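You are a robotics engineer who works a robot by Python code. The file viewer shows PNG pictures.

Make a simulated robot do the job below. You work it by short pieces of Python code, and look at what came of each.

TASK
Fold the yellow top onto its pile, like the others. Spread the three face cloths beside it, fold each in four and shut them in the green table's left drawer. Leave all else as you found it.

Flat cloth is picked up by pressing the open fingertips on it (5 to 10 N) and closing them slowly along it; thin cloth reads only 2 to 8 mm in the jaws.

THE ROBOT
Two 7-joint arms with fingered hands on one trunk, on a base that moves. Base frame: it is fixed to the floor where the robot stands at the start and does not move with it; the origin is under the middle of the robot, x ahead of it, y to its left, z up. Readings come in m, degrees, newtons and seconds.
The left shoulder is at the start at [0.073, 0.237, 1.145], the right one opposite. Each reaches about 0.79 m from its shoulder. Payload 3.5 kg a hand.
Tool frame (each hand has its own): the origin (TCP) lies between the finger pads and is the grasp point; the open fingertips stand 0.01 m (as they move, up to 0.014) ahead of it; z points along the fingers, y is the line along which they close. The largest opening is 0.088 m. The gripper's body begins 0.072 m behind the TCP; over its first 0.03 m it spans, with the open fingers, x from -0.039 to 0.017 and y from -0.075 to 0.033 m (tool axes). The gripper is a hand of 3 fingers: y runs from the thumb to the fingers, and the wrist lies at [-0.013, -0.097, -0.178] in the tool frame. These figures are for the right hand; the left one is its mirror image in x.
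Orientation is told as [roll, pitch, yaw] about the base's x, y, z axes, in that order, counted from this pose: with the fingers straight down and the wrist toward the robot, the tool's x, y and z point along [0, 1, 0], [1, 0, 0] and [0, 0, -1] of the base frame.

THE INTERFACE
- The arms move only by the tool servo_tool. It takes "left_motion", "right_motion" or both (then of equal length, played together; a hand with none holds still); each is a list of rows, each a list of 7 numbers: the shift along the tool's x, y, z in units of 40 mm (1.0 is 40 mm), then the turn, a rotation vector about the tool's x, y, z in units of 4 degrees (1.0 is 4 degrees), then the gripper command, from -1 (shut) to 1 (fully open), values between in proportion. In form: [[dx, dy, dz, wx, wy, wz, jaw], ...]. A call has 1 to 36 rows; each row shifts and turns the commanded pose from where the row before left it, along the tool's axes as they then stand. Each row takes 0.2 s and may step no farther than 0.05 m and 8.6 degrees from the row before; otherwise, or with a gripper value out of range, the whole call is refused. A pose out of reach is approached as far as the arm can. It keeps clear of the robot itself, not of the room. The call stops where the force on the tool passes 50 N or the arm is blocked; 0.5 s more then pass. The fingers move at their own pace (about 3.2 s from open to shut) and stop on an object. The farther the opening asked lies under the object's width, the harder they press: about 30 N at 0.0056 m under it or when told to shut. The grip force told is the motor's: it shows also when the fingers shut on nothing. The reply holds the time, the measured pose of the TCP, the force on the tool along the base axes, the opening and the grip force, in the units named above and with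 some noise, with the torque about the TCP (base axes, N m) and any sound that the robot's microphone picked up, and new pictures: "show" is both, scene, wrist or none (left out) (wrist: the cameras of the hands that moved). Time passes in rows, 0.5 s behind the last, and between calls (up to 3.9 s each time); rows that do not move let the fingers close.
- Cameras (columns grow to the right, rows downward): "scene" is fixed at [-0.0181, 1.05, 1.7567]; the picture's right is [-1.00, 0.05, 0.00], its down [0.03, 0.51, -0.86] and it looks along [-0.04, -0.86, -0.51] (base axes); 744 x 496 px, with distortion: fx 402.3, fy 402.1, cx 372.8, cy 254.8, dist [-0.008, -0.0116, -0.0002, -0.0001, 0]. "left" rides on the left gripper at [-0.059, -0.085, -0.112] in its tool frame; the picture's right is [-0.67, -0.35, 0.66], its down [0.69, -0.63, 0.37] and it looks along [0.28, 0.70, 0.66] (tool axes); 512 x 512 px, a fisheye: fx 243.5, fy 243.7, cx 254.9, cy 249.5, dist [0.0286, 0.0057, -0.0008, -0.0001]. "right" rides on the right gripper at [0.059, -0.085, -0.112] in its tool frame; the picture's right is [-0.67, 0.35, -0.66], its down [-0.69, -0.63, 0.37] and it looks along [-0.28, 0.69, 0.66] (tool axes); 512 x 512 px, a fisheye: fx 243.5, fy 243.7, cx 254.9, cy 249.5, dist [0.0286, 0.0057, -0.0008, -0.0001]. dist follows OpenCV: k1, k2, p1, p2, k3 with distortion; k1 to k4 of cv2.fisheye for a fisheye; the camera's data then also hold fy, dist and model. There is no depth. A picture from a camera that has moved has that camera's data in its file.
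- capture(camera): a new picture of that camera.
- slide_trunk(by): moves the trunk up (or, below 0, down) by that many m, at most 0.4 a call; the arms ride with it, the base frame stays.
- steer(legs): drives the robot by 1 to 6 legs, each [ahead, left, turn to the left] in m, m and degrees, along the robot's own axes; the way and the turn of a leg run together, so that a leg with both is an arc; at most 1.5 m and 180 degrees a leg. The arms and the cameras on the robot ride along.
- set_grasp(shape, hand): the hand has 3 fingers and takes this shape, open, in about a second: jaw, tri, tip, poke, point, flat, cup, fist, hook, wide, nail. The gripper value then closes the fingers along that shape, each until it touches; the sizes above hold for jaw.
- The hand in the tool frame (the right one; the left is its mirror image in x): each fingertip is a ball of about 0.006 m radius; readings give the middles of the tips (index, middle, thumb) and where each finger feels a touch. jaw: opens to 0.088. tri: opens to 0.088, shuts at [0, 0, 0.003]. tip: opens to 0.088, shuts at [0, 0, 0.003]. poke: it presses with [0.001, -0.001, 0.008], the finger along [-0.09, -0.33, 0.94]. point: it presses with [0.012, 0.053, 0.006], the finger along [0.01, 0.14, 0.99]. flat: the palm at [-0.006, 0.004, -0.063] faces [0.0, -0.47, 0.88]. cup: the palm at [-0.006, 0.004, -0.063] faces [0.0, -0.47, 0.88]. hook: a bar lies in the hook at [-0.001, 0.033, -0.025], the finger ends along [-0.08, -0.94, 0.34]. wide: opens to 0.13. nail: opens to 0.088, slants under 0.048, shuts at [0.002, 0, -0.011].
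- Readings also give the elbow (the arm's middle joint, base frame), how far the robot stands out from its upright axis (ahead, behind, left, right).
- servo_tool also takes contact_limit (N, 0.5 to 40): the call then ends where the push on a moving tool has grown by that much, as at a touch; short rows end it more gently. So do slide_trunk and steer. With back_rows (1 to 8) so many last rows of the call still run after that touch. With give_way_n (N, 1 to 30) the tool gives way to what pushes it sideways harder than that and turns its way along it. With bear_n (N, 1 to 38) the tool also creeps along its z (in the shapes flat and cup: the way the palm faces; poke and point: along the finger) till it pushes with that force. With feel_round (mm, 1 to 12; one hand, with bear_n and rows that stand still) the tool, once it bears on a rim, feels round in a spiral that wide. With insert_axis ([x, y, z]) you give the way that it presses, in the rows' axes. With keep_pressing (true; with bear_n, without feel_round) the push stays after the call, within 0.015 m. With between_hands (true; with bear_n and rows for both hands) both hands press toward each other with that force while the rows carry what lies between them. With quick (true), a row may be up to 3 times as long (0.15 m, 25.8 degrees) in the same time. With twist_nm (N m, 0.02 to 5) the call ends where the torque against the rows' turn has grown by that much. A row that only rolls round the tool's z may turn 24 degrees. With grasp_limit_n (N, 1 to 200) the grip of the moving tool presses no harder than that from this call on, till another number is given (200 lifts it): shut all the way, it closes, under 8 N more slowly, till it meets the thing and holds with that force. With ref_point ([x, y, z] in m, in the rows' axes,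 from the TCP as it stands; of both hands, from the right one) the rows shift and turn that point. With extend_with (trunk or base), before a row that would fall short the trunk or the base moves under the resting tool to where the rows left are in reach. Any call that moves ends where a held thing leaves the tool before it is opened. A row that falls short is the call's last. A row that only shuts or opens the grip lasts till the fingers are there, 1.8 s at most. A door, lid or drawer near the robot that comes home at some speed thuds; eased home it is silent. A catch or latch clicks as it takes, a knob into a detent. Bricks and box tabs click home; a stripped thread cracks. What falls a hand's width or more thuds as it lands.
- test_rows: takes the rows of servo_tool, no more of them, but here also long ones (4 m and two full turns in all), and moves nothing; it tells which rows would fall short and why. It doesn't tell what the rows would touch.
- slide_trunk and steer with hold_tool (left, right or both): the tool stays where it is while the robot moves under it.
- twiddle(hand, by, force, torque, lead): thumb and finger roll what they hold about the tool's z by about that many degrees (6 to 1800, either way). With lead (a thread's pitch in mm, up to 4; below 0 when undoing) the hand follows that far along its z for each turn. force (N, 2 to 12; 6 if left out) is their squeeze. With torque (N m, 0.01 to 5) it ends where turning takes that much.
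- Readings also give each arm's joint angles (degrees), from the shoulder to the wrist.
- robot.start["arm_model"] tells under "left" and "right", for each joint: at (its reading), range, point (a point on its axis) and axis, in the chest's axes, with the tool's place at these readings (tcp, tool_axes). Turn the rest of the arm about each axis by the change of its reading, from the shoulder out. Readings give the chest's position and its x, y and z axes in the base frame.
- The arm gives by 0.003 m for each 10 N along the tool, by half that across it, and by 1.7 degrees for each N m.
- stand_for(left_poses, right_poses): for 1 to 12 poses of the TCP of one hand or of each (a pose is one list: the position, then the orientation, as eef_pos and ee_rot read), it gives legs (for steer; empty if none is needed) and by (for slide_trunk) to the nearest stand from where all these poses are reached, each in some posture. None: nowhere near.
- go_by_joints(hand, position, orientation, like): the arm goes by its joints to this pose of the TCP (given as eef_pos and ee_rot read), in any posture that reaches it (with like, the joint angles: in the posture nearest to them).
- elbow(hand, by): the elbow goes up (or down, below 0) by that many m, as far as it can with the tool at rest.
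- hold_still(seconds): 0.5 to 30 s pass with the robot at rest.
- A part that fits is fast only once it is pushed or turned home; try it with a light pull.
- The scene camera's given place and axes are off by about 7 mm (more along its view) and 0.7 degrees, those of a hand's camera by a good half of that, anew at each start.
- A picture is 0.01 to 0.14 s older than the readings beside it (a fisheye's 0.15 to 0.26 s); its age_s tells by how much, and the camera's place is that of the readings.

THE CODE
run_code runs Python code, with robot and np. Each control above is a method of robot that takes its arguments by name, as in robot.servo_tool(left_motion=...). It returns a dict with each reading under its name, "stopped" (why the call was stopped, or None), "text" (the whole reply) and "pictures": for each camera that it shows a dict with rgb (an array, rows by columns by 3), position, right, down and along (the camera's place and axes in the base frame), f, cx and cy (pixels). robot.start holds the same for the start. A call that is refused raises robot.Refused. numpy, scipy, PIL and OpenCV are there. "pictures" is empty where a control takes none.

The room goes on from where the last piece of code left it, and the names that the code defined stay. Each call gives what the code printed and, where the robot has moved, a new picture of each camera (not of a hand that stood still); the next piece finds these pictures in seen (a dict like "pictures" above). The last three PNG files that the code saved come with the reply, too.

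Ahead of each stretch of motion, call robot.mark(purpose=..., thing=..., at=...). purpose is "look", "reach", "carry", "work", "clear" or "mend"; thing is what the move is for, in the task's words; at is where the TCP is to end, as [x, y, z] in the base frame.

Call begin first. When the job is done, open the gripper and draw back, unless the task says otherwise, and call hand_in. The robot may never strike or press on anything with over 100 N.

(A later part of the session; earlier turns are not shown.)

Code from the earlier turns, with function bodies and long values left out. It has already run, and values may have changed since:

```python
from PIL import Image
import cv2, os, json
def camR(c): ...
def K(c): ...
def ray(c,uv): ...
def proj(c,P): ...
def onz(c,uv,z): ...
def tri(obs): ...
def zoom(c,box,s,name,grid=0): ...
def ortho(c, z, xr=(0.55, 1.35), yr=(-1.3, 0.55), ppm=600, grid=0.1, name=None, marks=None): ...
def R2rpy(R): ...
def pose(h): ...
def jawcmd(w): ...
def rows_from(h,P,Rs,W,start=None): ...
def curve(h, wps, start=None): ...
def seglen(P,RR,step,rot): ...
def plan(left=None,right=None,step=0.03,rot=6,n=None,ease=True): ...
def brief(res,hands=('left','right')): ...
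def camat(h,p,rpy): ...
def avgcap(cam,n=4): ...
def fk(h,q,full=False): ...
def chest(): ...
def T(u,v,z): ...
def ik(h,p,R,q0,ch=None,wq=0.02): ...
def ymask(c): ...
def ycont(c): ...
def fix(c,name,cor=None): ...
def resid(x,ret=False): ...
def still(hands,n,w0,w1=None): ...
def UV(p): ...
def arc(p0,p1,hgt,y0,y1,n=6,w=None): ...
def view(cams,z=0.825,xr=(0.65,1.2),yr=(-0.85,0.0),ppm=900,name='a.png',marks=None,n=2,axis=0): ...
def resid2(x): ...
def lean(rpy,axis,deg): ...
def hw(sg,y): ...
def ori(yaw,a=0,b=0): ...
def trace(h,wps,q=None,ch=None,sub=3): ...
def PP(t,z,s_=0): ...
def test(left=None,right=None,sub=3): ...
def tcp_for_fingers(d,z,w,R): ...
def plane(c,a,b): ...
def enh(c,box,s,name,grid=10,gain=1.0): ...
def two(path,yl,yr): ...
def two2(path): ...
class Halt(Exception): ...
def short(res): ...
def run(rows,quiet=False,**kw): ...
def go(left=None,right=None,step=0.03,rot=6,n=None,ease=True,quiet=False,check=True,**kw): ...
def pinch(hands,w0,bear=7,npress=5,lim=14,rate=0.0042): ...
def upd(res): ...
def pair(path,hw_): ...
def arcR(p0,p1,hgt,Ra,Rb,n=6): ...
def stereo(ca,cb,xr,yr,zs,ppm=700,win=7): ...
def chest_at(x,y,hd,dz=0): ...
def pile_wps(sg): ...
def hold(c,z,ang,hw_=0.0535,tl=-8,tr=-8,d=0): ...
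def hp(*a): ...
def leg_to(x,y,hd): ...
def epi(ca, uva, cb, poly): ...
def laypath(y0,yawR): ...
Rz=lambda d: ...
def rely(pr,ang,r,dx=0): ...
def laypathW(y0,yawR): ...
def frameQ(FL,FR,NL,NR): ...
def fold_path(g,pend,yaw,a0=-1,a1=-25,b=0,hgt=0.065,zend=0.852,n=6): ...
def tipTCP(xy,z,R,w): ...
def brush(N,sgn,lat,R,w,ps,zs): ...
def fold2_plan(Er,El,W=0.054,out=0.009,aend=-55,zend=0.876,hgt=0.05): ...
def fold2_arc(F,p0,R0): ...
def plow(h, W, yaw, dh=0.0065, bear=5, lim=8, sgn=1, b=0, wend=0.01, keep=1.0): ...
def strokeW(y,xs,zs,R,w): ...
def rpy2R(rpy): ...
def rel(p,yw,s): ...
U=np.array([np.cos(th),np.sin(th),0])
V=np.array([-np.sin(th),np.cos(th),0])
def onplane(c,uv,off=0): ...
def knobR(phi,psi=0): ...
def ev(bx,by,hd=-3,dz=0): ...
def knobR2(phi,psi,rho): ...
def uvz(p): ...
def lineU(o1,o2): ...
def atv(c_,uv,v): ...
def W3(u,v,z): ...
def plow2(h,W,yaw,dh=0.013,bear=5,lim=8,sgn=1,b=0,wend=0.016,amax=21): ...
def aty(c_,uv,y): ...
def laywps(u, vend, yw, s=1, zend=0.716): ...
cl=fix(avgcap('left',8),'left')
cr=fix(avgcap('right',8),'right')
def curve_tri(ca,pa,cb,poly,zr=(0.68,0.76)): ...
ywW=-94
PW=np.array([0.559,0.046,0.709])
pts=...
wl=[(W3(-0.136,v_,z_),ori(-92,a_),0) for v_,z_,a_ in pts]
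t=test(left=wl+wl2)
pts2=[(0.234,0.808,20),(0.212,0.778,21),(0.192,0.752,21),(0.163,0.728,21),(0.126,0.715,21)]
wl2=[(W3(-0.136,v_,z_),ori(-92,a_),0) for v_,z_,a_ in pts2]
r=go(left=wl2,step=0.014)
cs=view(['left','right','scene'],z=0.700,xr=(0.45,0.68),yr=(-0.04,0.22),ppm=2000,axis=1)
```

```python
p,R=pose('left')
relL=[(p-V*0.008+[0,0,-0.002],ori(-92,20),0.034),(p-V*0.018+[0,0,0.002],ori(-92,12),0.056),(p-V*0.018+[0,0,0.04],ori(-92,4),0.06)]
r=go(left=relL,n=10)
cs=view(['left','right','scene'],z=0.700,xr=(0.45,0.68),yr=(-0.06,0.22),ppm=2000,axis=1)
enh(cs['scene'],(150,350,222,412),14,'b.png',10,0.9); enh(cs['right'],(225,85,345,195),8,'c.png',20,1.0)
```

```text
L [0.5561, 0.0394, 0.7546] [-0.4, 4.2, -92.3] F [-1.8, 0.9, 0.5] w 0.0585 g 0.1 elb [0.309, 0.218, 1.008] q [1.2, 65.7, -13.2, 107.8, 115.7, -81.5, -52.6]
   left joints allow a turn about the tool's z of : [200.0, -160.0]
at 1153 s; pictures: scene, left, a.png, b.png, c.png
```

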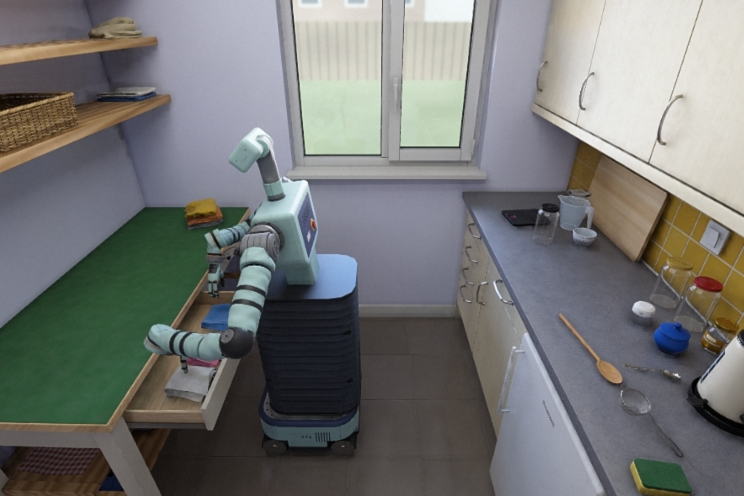

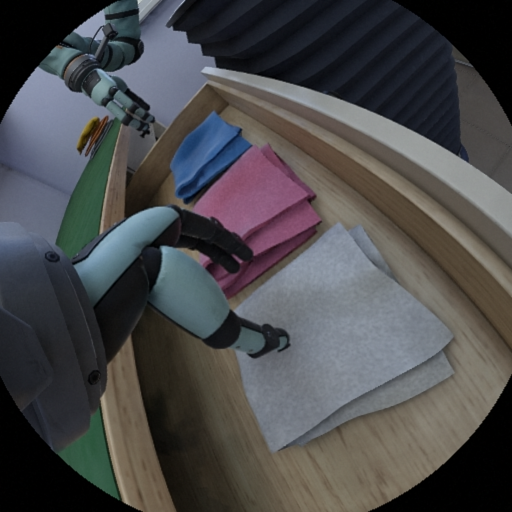

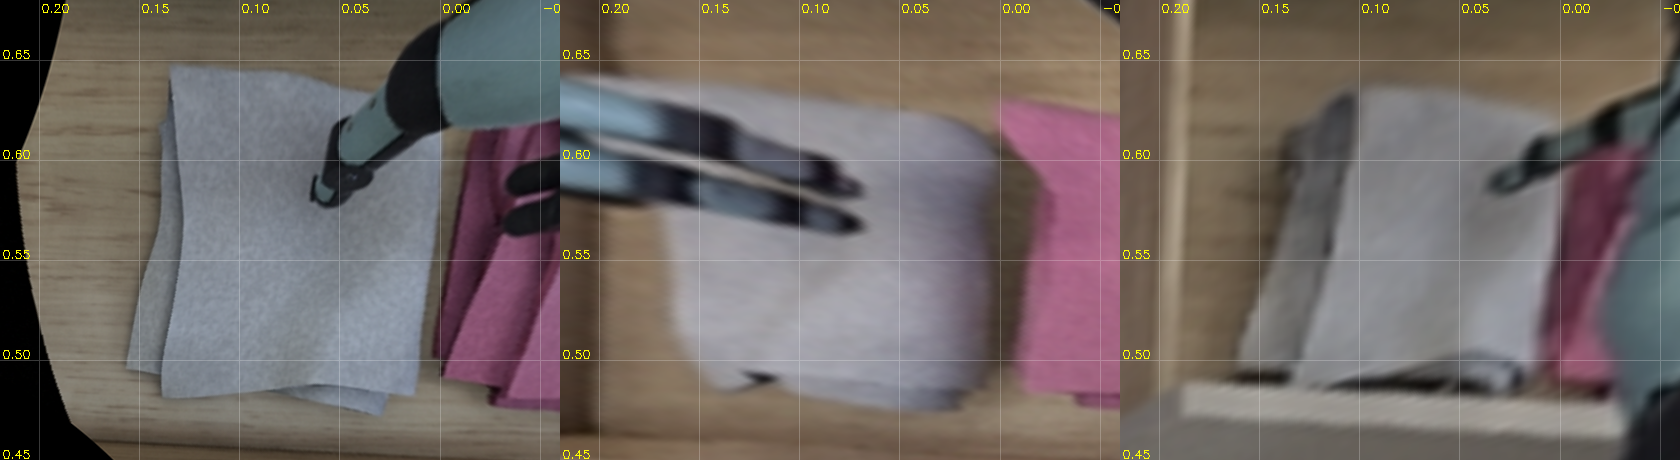

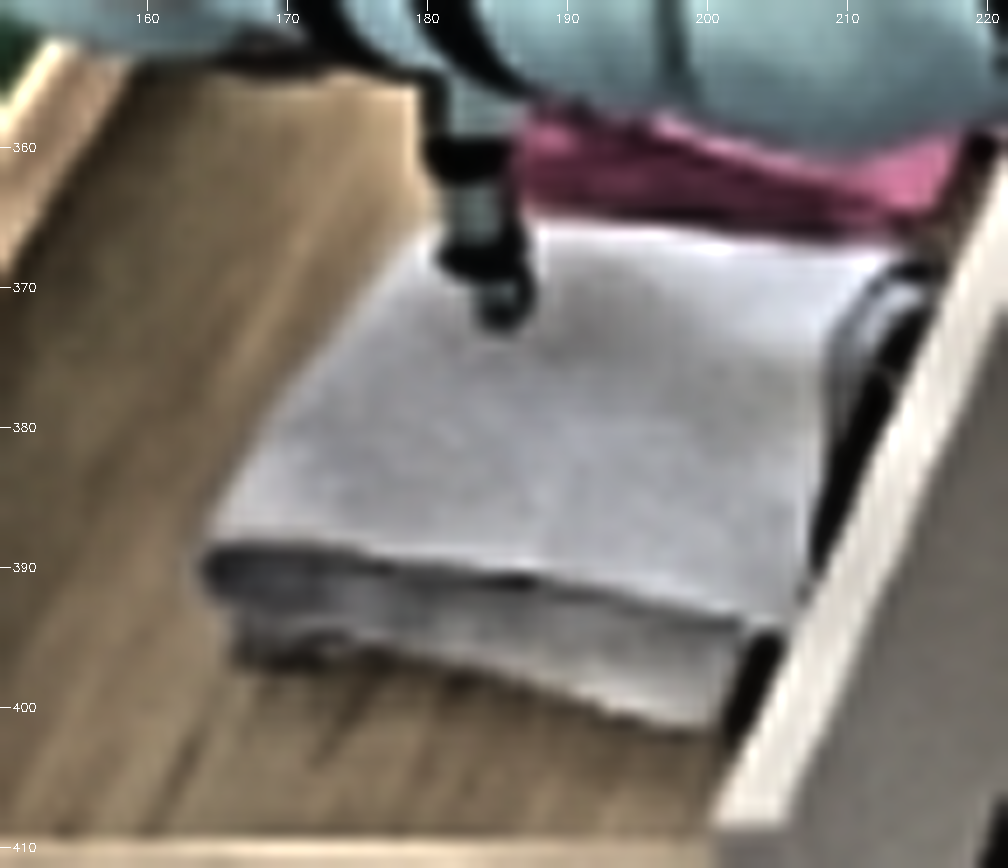

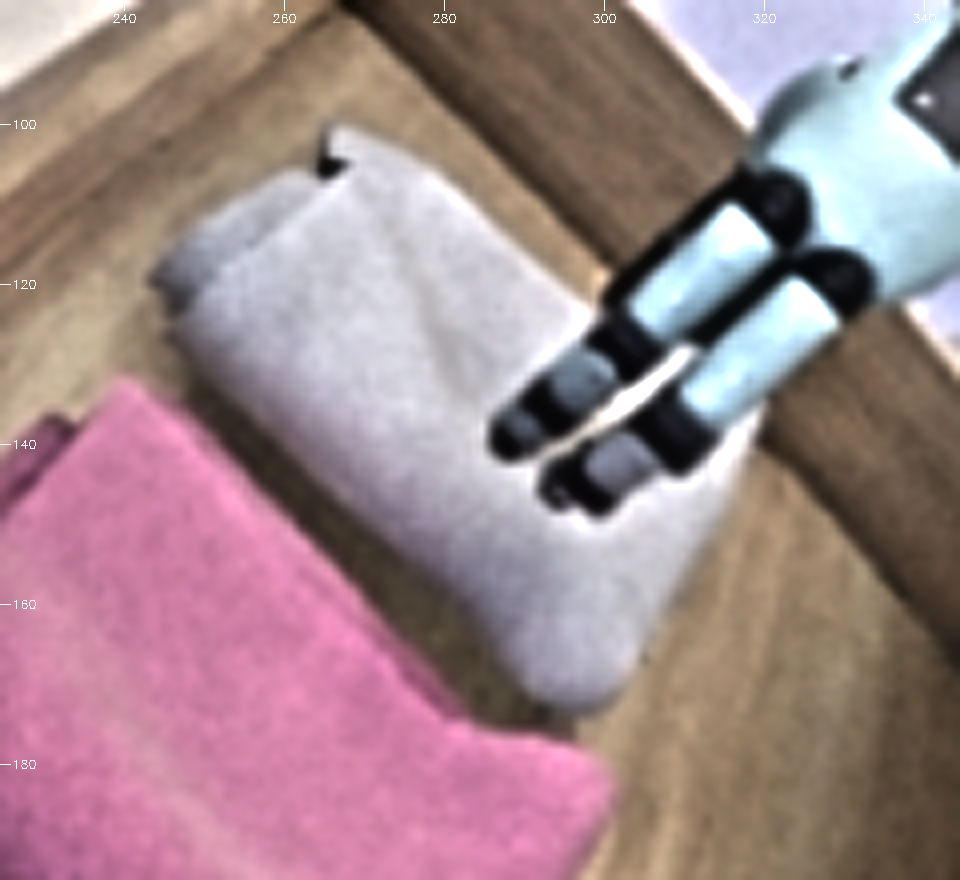

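```python
enh(cr,(95,185,275,380),6,'a.png',20,1.4)
for nm,o in [('lower corner',[(cl,(283,147)),(cr,(158.5,217.5))]),('third corner',[(cl,(297.5,161.5)),(cr,(184.5,197))]),('spine near',[(cl,(253,134)),(cr,(103,308))])]:
    q,e=tri(o); print(nm,q.round(4),uvz(q),e)
for z in (0.70,0.705,0.71): print('top corner',onz(cl,(282,155),z)[0].round(3))
```

```text
lower corner [ 0.4649 -0.2277  0.7002] [-0.2133 -0.1634  0.7002] [0.0014 0.0014]
third corner [ 0.4758 -0.1806  0.693 ] [-0.2049 -0.1158  0.693 ] [0.0017 0.0017]
spine near [ 0.4667 -0.3392  0.7136] [-0.2057 -0.2747  0.7136] [0.0003 0.0003]
top corner [ 0.477 -0.221  0.7  ]
top corner [ 0.476 -0.213  0.705]
top corner [ 0.475 -0.205  0.71 ]
at 1153 s; pictures: a.png
```

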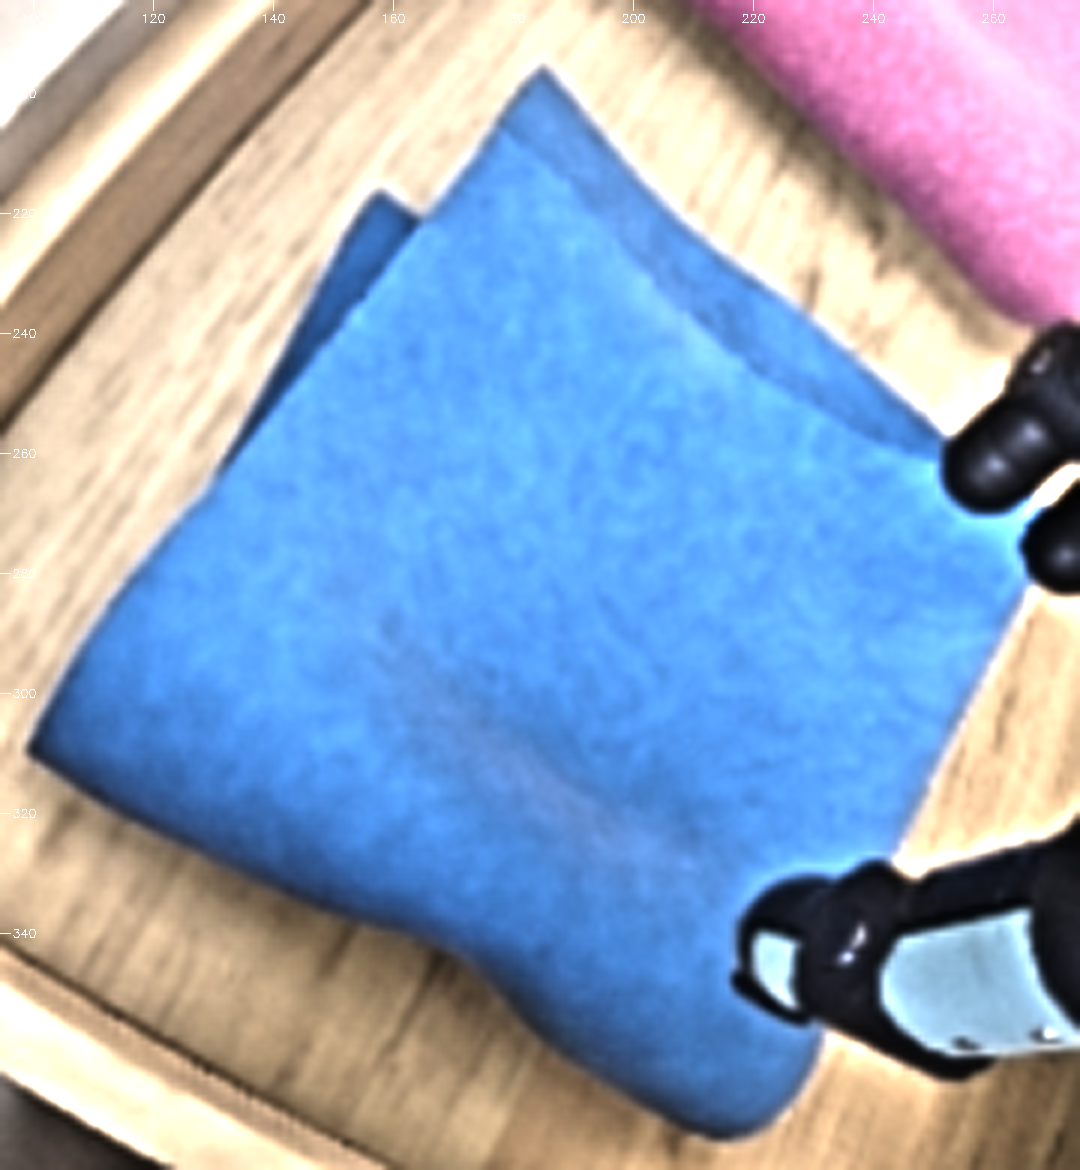

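```python
Rn=ori(87,15); PN=np.array([0.497,-0.1915,0.7037])
wr=[(np.array([0.515,-0.24,0.785]),ori(84,12),0.02),(PN+[0,0.004,0.03],Rn,0.0),(PN+[0,0.001,0.008],Rn,0.0)]
wl=[(np.array([0.55,0.04,0.785]),knobR(65),0.056),(np.array([0.54,0.04,0.807]),knobR(45),0.054)]
t=test(left=wl,right=wr+[(PN,Rn,0),(PN-V*0.021,Rn,0)])
if t['ok']:
    robot.mark(purpose="work",thing="folded blue face cloth, bring its edges together",at=[float(x) for x in PN-V*0.021])
    r=go(left=wl,right=wr,n=11,grasp_limit_n=5)
    cl=fix(avgcap('left',8),'left'); cr=fix(avgcap('right',4),'right')
    enh(cl,(280,200,500,420),5,'a.png',20,1.1)
    Image.fromarray(np.concatenate([ortho(c_,0.697,(0.44,0.64),(-0.38,-0.12),2500,grid=0.05) for c_ in (cl,cr)],1)).save('b.png')
```

```text
15 rows: ['every row is in reach']
L [0.54, 0.0394, 0.8073] [45.1, 0.0, -92.6] F [-1.2, 1.0, 1.7] w 0.0547 g 0.1 elb [0.14, 0.151, 0.964] q [-30.6, 40.8, 17.4, 125.9, 107.5, -61.7, -101.2]
R [0.496, -0.1906, 0.7116] [0.2, 15.3, 87.1] F [1.9, -0.8, -0.6] w 0.0 g 3.2 elb [0.449, -0.521, 0.901] q [44.8, 6.4, -70.2, 94.0, 64.0, -89.1, 21.0]
   left joints allow a turn about the tool's z of : [270.0, -110.0]
   right joints allow a turn about the tool's z of : [60.0, -80.0]
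at 1157 s; pictures: scene, right, left, a.png, b.png
```

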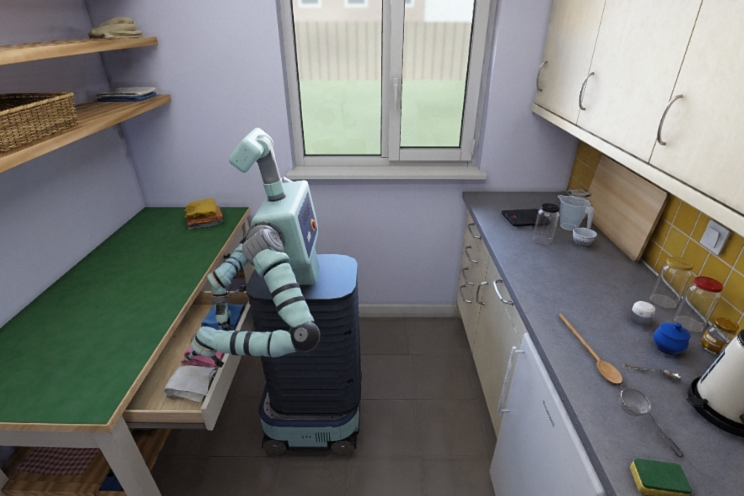

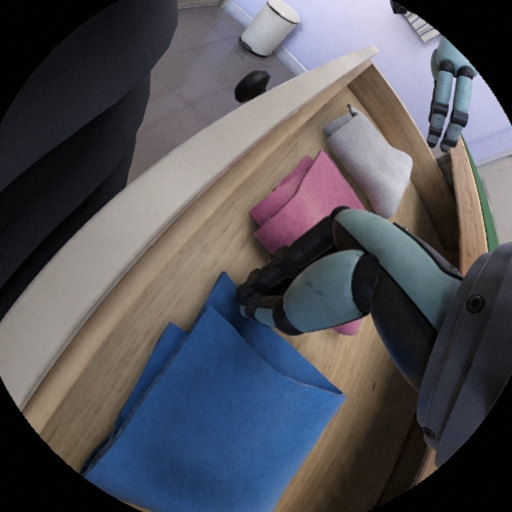

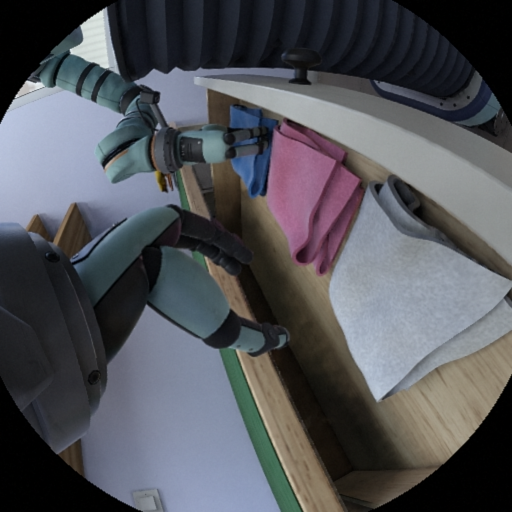

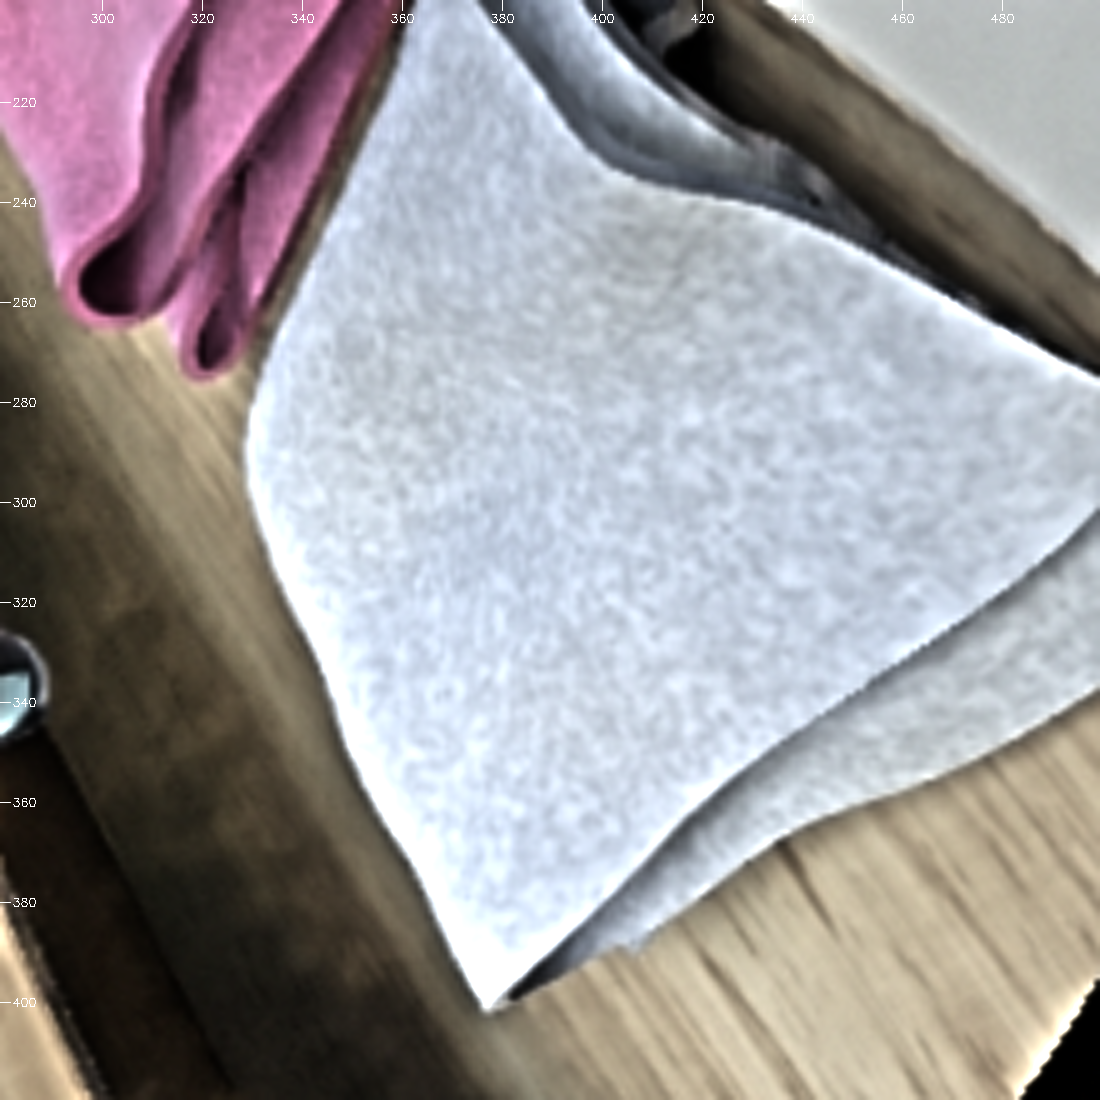

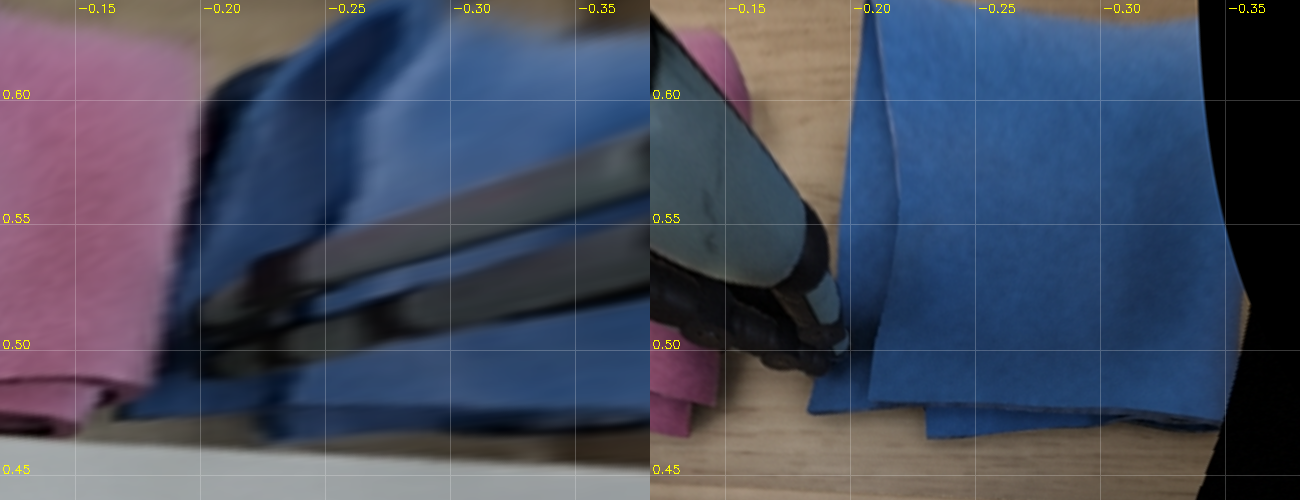

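```python
cl=fix(avgcap('left',12),'left')
a=cl['rgb'][165:315,355:512].astype(np.float32)/255; a=np.clip(a**0.55*1.1,0,1); a=cv2.resize((a*255).astype(np.uint8),None,fx=8,fy=8,interpolation=cv2.INTER_CUBIC); Image.fromarray(a).save('a.png')
cr=fix(avgcap('right',10),'right'); enh(cr,(305,90,405,190),10,'b.png',20,1.1)
print(cl['position'])
```

```text
[0.4174 0.1394 0.8433]
at 1157 s; pictures: a.png, b.png
```

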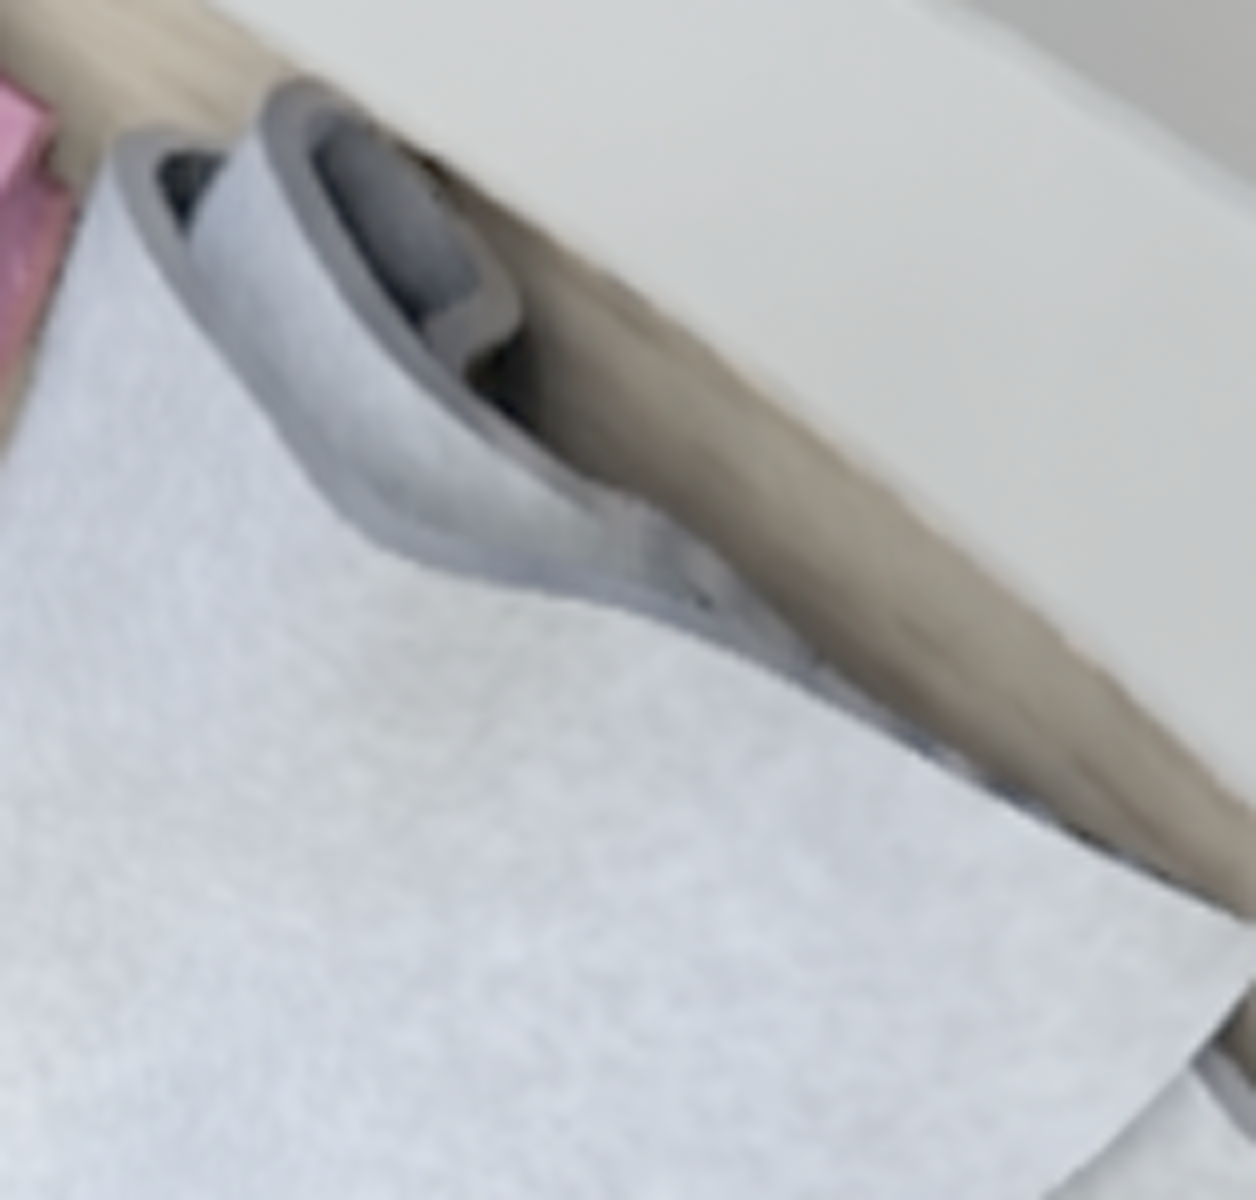

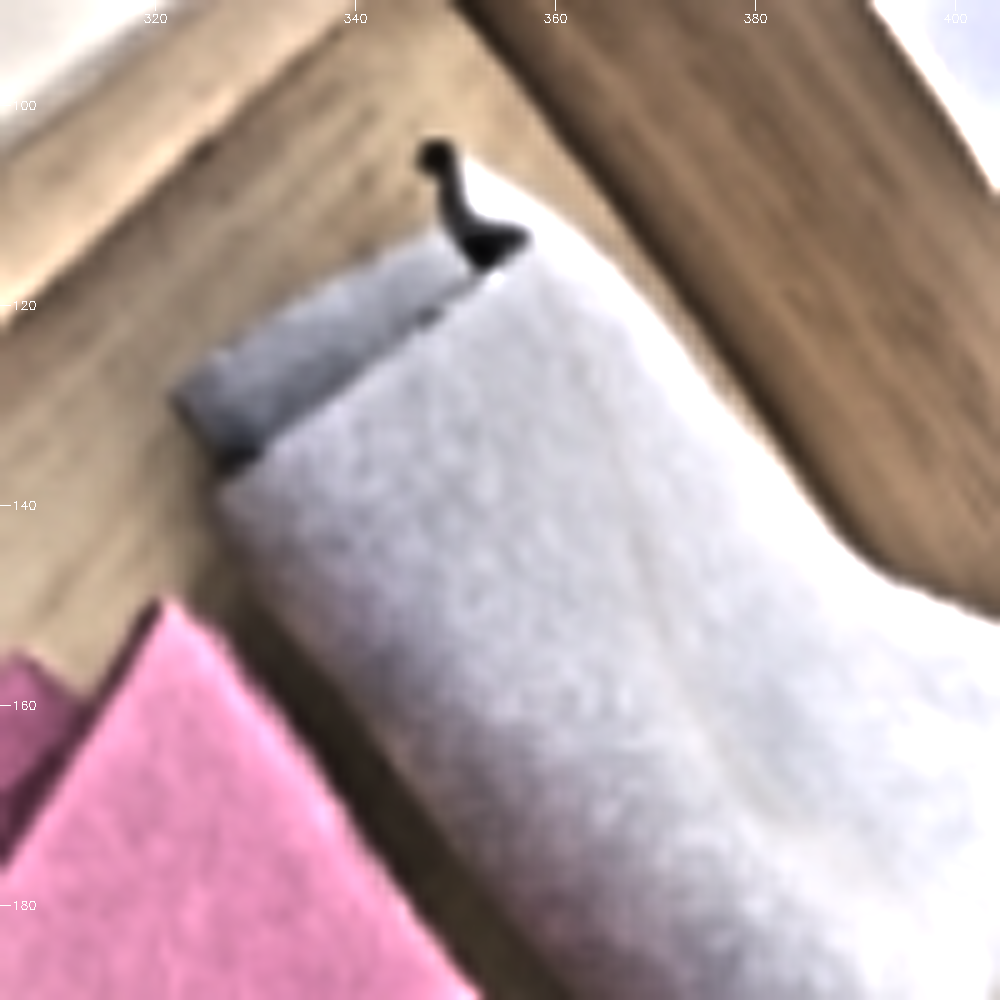

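```python
PN=np.array([0.496,-0.1945,0.7037])
wr=[(PN+[0,0,0.001],Rn,0),(PN-V*0.006,Rn,0),(PN-V*0.021,Rn,0),(PN-V*0.0215+[0,0,0.006],Rn,0),(PN-V*0.012+[0,0,0.032],Rn,0)]
r=go(right=wr,n=11)
cl=fix(avgcap('left',4),'left'); cr=fix(avgcap('right',4),'right')
Image.fromarray(np.concatenate([ortho(c_,0.70,(0.44,0.64),(-0.38,-0.12),2500,grid=0.05) for c_ in (cl,cr)],1)).save('b.png')
```

```text
R [0.4959, -0.207, 0.7357] [0.3, 14.8, 87.1] F [1.2, -0.9, -1.2] w 0.0 g 2.7 elb [0.457, -0.539, 0.907] q [45.9, 10.1, -69.1, 100.9, 67.6, -92.8, 24.5]
   right joints allow a turn about the tool's z of : [70.0, -100.0]
at 1161 s; pictures: scene, right, b.png
```

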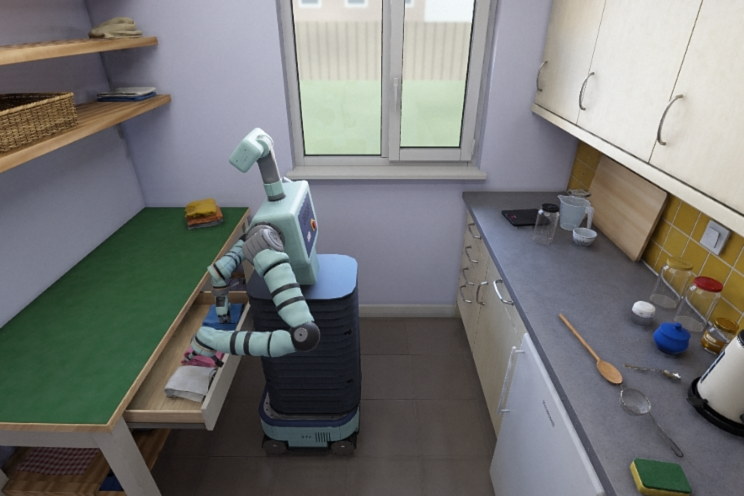

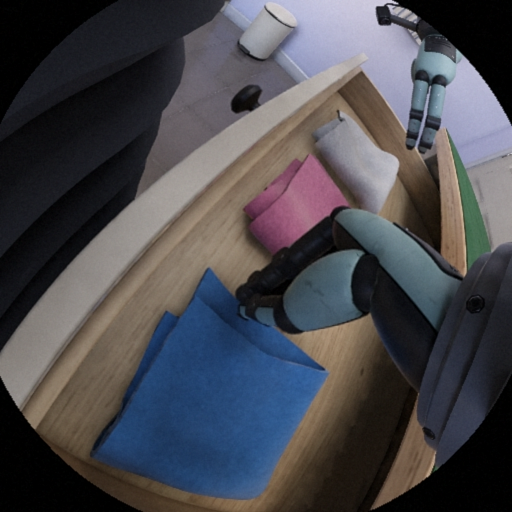

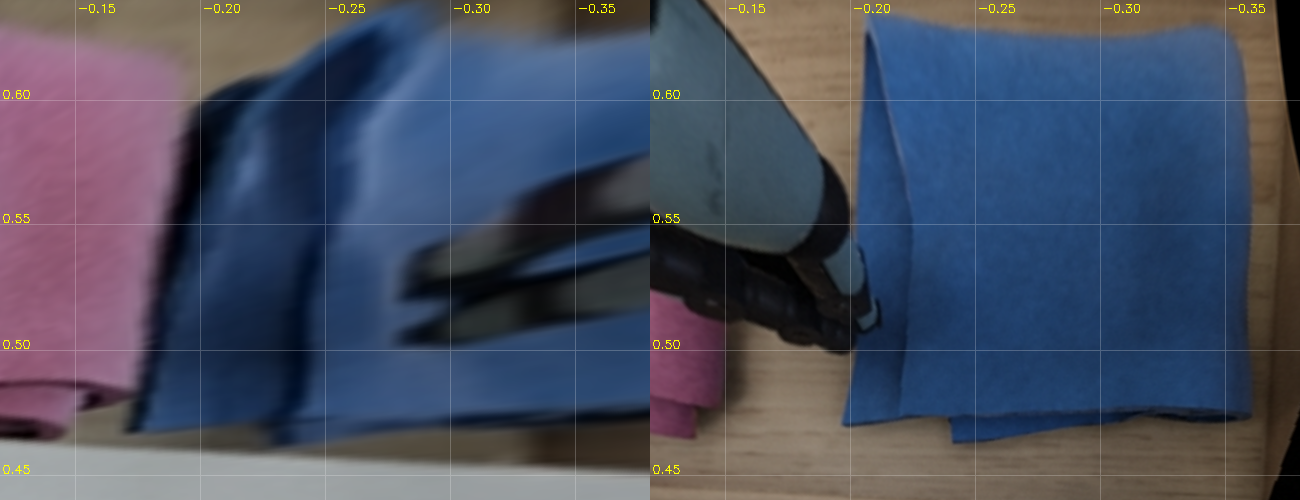

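```python
wr=[(np.array([0.505,-0.225,0.81]),ori(84,10),0.02),(np.array([0.525,-0.31,0.895]),ori(76,4),0.055),(np.array([0.545,-0.40,0.925]),ori(70,0),0.085)]
wl=[(np.array([0.455,0.0,0.817]),knobR(43),0.056),(np.array([0.402,-0.05,0.795]),knobR(38),0.056),(np.array([0.401,-0.0605,0.729]),knobR(33),0.054)]
push=[(np.array([0.401,-0.0605,0.729])+U*s_,knobR(ph),0.054) for s_,ph in ((0.12,31),(0.27,30))]
t=test(left=wl+push,sub=5); t2=test(right=wr)
if t['ok'] and t2['ok']:
    robot.mark(purpose="reach",thing="knob of the left drawer",at=[0.401,-0.0605,0.729])
    r=go(left=wl,right=wr,n=17)
    print(r.get('left_touch'))
    cs=view(['right','scene'],z=0.705,xr=(0.40,0.68),yr=(-0.42,0.26),ppm=1800,axis=0)
```

```text
25 rows: ['every row is in reach']
9 rows: ['every row is in reach']
L [0.4008, -0.06, 0.729] [56.9, -0.1, -93.2] F [-0.2, -0.4, 2.5] w 0.0547 g 0.1 elb [0.02, -0.003, 0.982] q [-52.9, 12.2, 3.3, 123.7, 111.0, -56.7, -154.6]
R [0.5439, -0.3993, 0.9247] [-0.1, -0.1, 70.1] F [0.4, -0.4, 0.9] w 0.0823 g 0.0 elb [0.423, -0.737, 0.986] q [40.0, 49.7, -31.6, 139.1, 96.7, -94.9, 32.0]
   left joints allow a turn about the tool's z of : [130.0, -70.0]
   right joints allow a turn about the tool's z of : [10.0, -260.0]
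None
at 1165 s; pictures: scene, right, left, a.png
```

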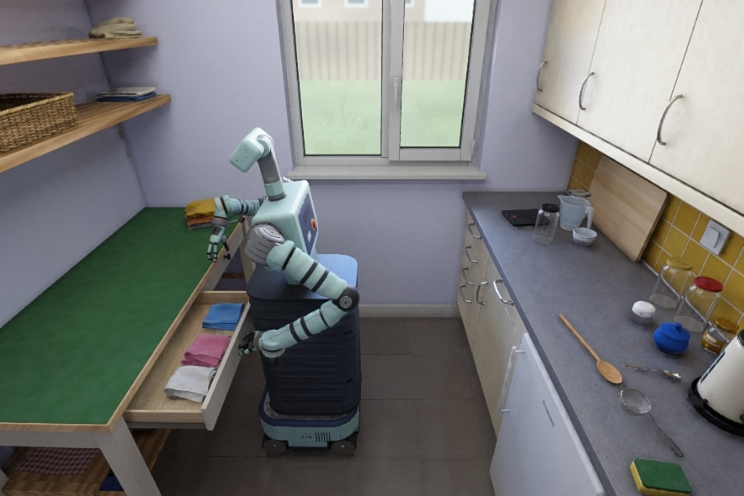

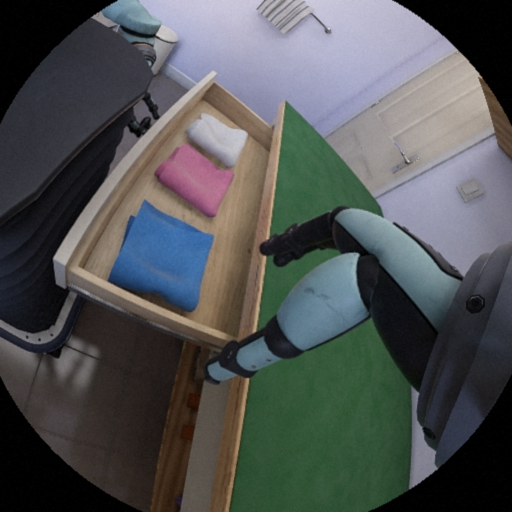

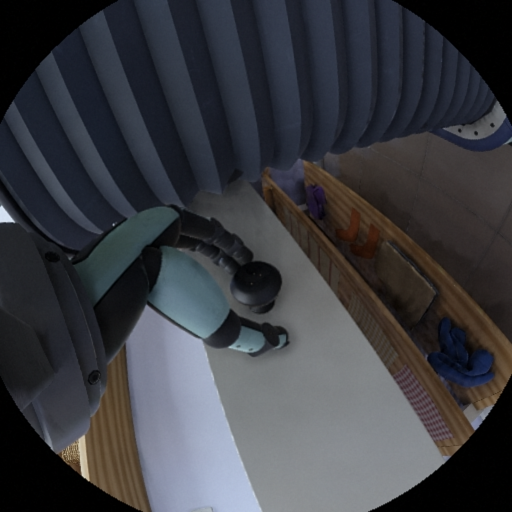

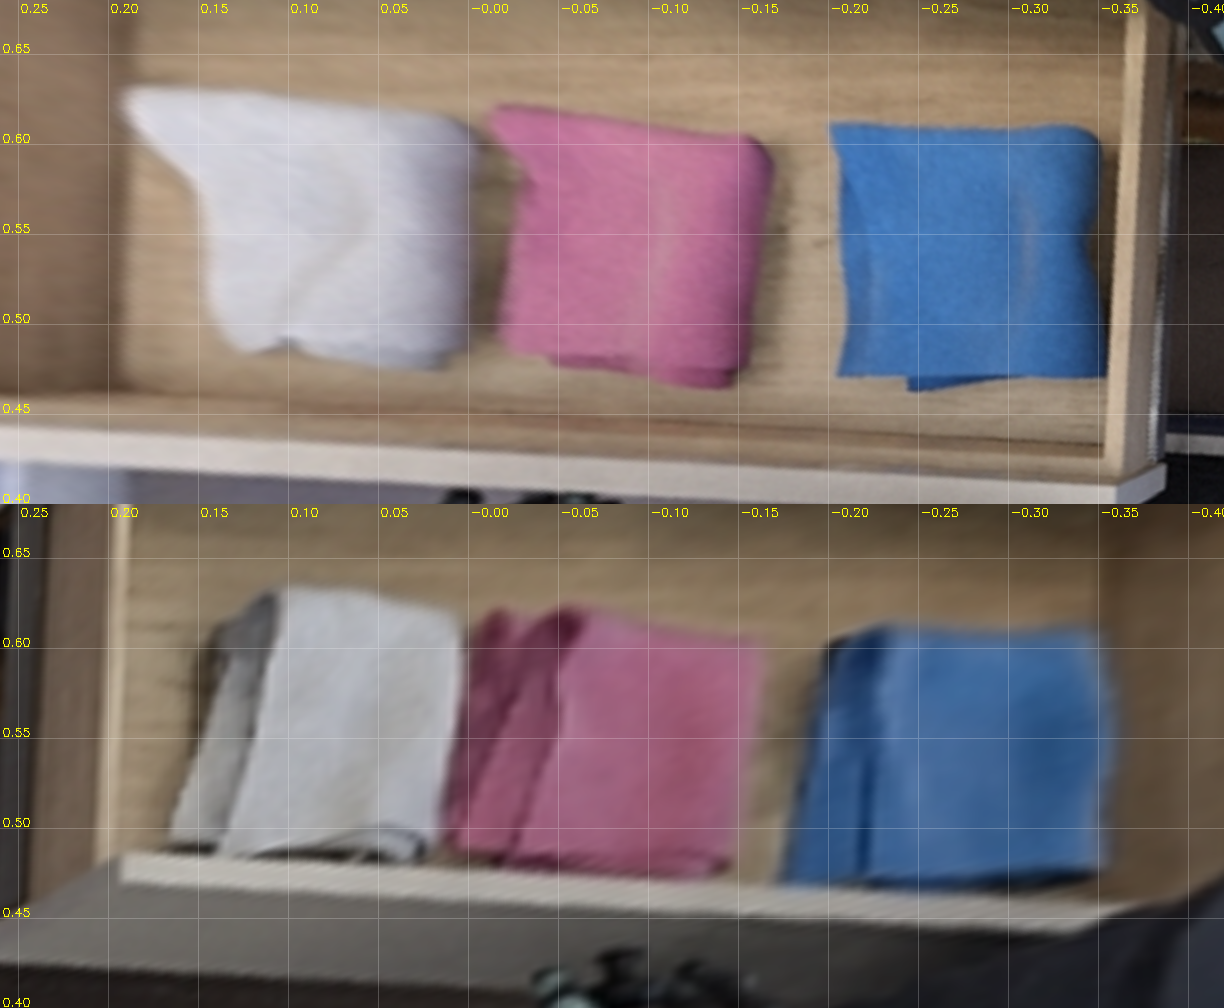

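```python
p,R=pose('left')
robot.mark(purpose="work",thing="left drawer, push shut",at=[0.671,-0.0745,0.728])
r=go(left=[(p+U*0.12,knobR(31),0.054),(p+U*0.243,knobR(30),0.054)],n=22)
print(r.get('left_touch'))
p,R=pose('left')
r=go(left=[(p+U*0.036,R,0.054)],n=8,ease=False,contact_limit=9)
print(r['stopped'],r.get('left_touch'),[l for l in r['text'].split('\n') if 'sound' in l or 'heard' in l])
```

```text
L [0.6427, -0.0728, 0.7297] [59.9, 0.1, -93.3] F [-5.2, 1.9, 0.7] w 0.0544 g 0.0 elb [0.215, 0.047, 0.863] q [-10.6, 18.3, 1.1, 108.3, 88.2, -52.1, -122.0]
   left_touch : [None, [0.0128, 0.0328, 0.0101], None]
   left joints allow a turn about the tool's z of : [290.0, -70.0]
[None, [0.0128, 0.0328, 0.0101], None]
STOPPED: stopped in row 8 (left hand): the force on the tool changed by as much as was asked; the commanded pose now lies on the row's line, as far along as the tool got
L [0.67, -0.0745, 0.7304] [59.9, 0.2, -93.6] F [-5.0, 0.8, 0.9] w 0.0544 g 0.0 elb [0.242, 0.046, 0.857] q [-5.7, 18.3, 1.3, 104.4, 87.7, -53.1, -120.7]
   left_touch : [None, [0.0125, 0.0333, 0.0099], None]
   left joints allow a turn about the tool's z of : [290.0, -70.0]
   heard : click
   stopped in row 8 (left hand) : the force on the tool changed by as much as was asked; the commanded pose now lies on the row's line, as far along as the tool got
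stopped in row 8 (left hand): the force on the tool changed by as much as was asked; the commanded pose now lies on the row's line, as far along as the tool got [None, [0.0125, 0.0333, 0.0099], None] ['heard: click']
at 1172 s; pictures: scene, left
```

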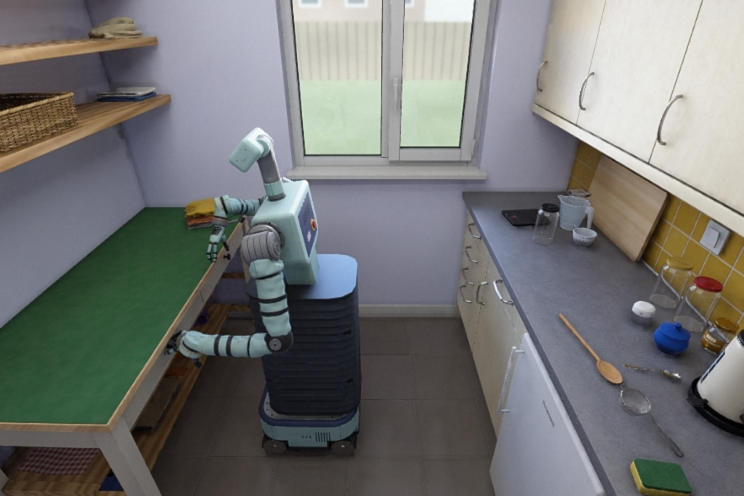

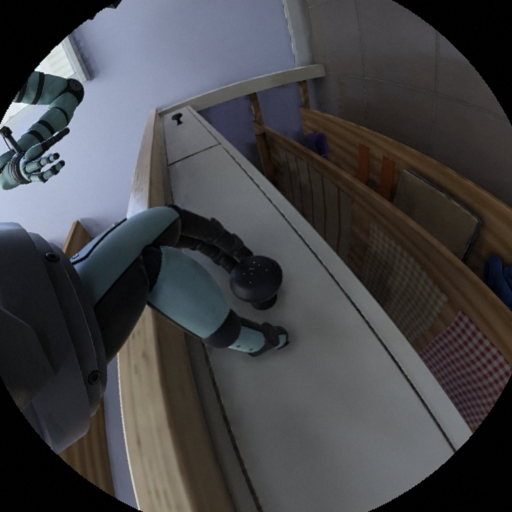

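```python
p,R=pose('left')
robot.mark(purpose="clear",thing="left drawer",at=[0.53,-0.04,0.79])
r=go(left=[(p-U*0.05+[0,0,0.003],knobR(30),0.062),(np.array([0.53,-0.04,0.79]),knobR(38),0.088)],n=9)
cs1=fix(avgcap('scene',12),'scene'); cl=fix(avgcap('left',6),'left')
print(proj(cl,np.array([[0.660,-0.0741,0.7268]])),proj(cs1,np.array([[0.660,-0.0741,0.7268]])))
enh(cs1,(155,330,195,365),20,'a.png',10,1.4); enh(cs1,(170,185,250,240),12,'b.png',10,1.1)
u0,v0=proj(cl,np.array([[0.660,-0.0741,0.7268]]))[0]; enh(cl,(int(u0)-40,int(v0)-40,int(u0)+40,int(v0)+40),10,'c.png',10,1.4)
print(r['left_width'], r['right_width'])
```

```text
L [0.5308, -0.0407, 0.7889] [52.1, -0.2, -92.3] F [-0.3, 0.1, 1.3] w 0.087 g 0.1 elb [0.115, 0.083, 0.924] q [-31.2, 25.9, 7.0, 131.7, 90.3, -56.9, -106.4]
   left joints allow a turn about the tool's z of : [290.0, -70.0]
[[305.9103 318.6526]] [[173.9671 345.9113]]
0.087 0.0823
at 1175 s; pictures: scene, left, a.png, b.png, c.png
```

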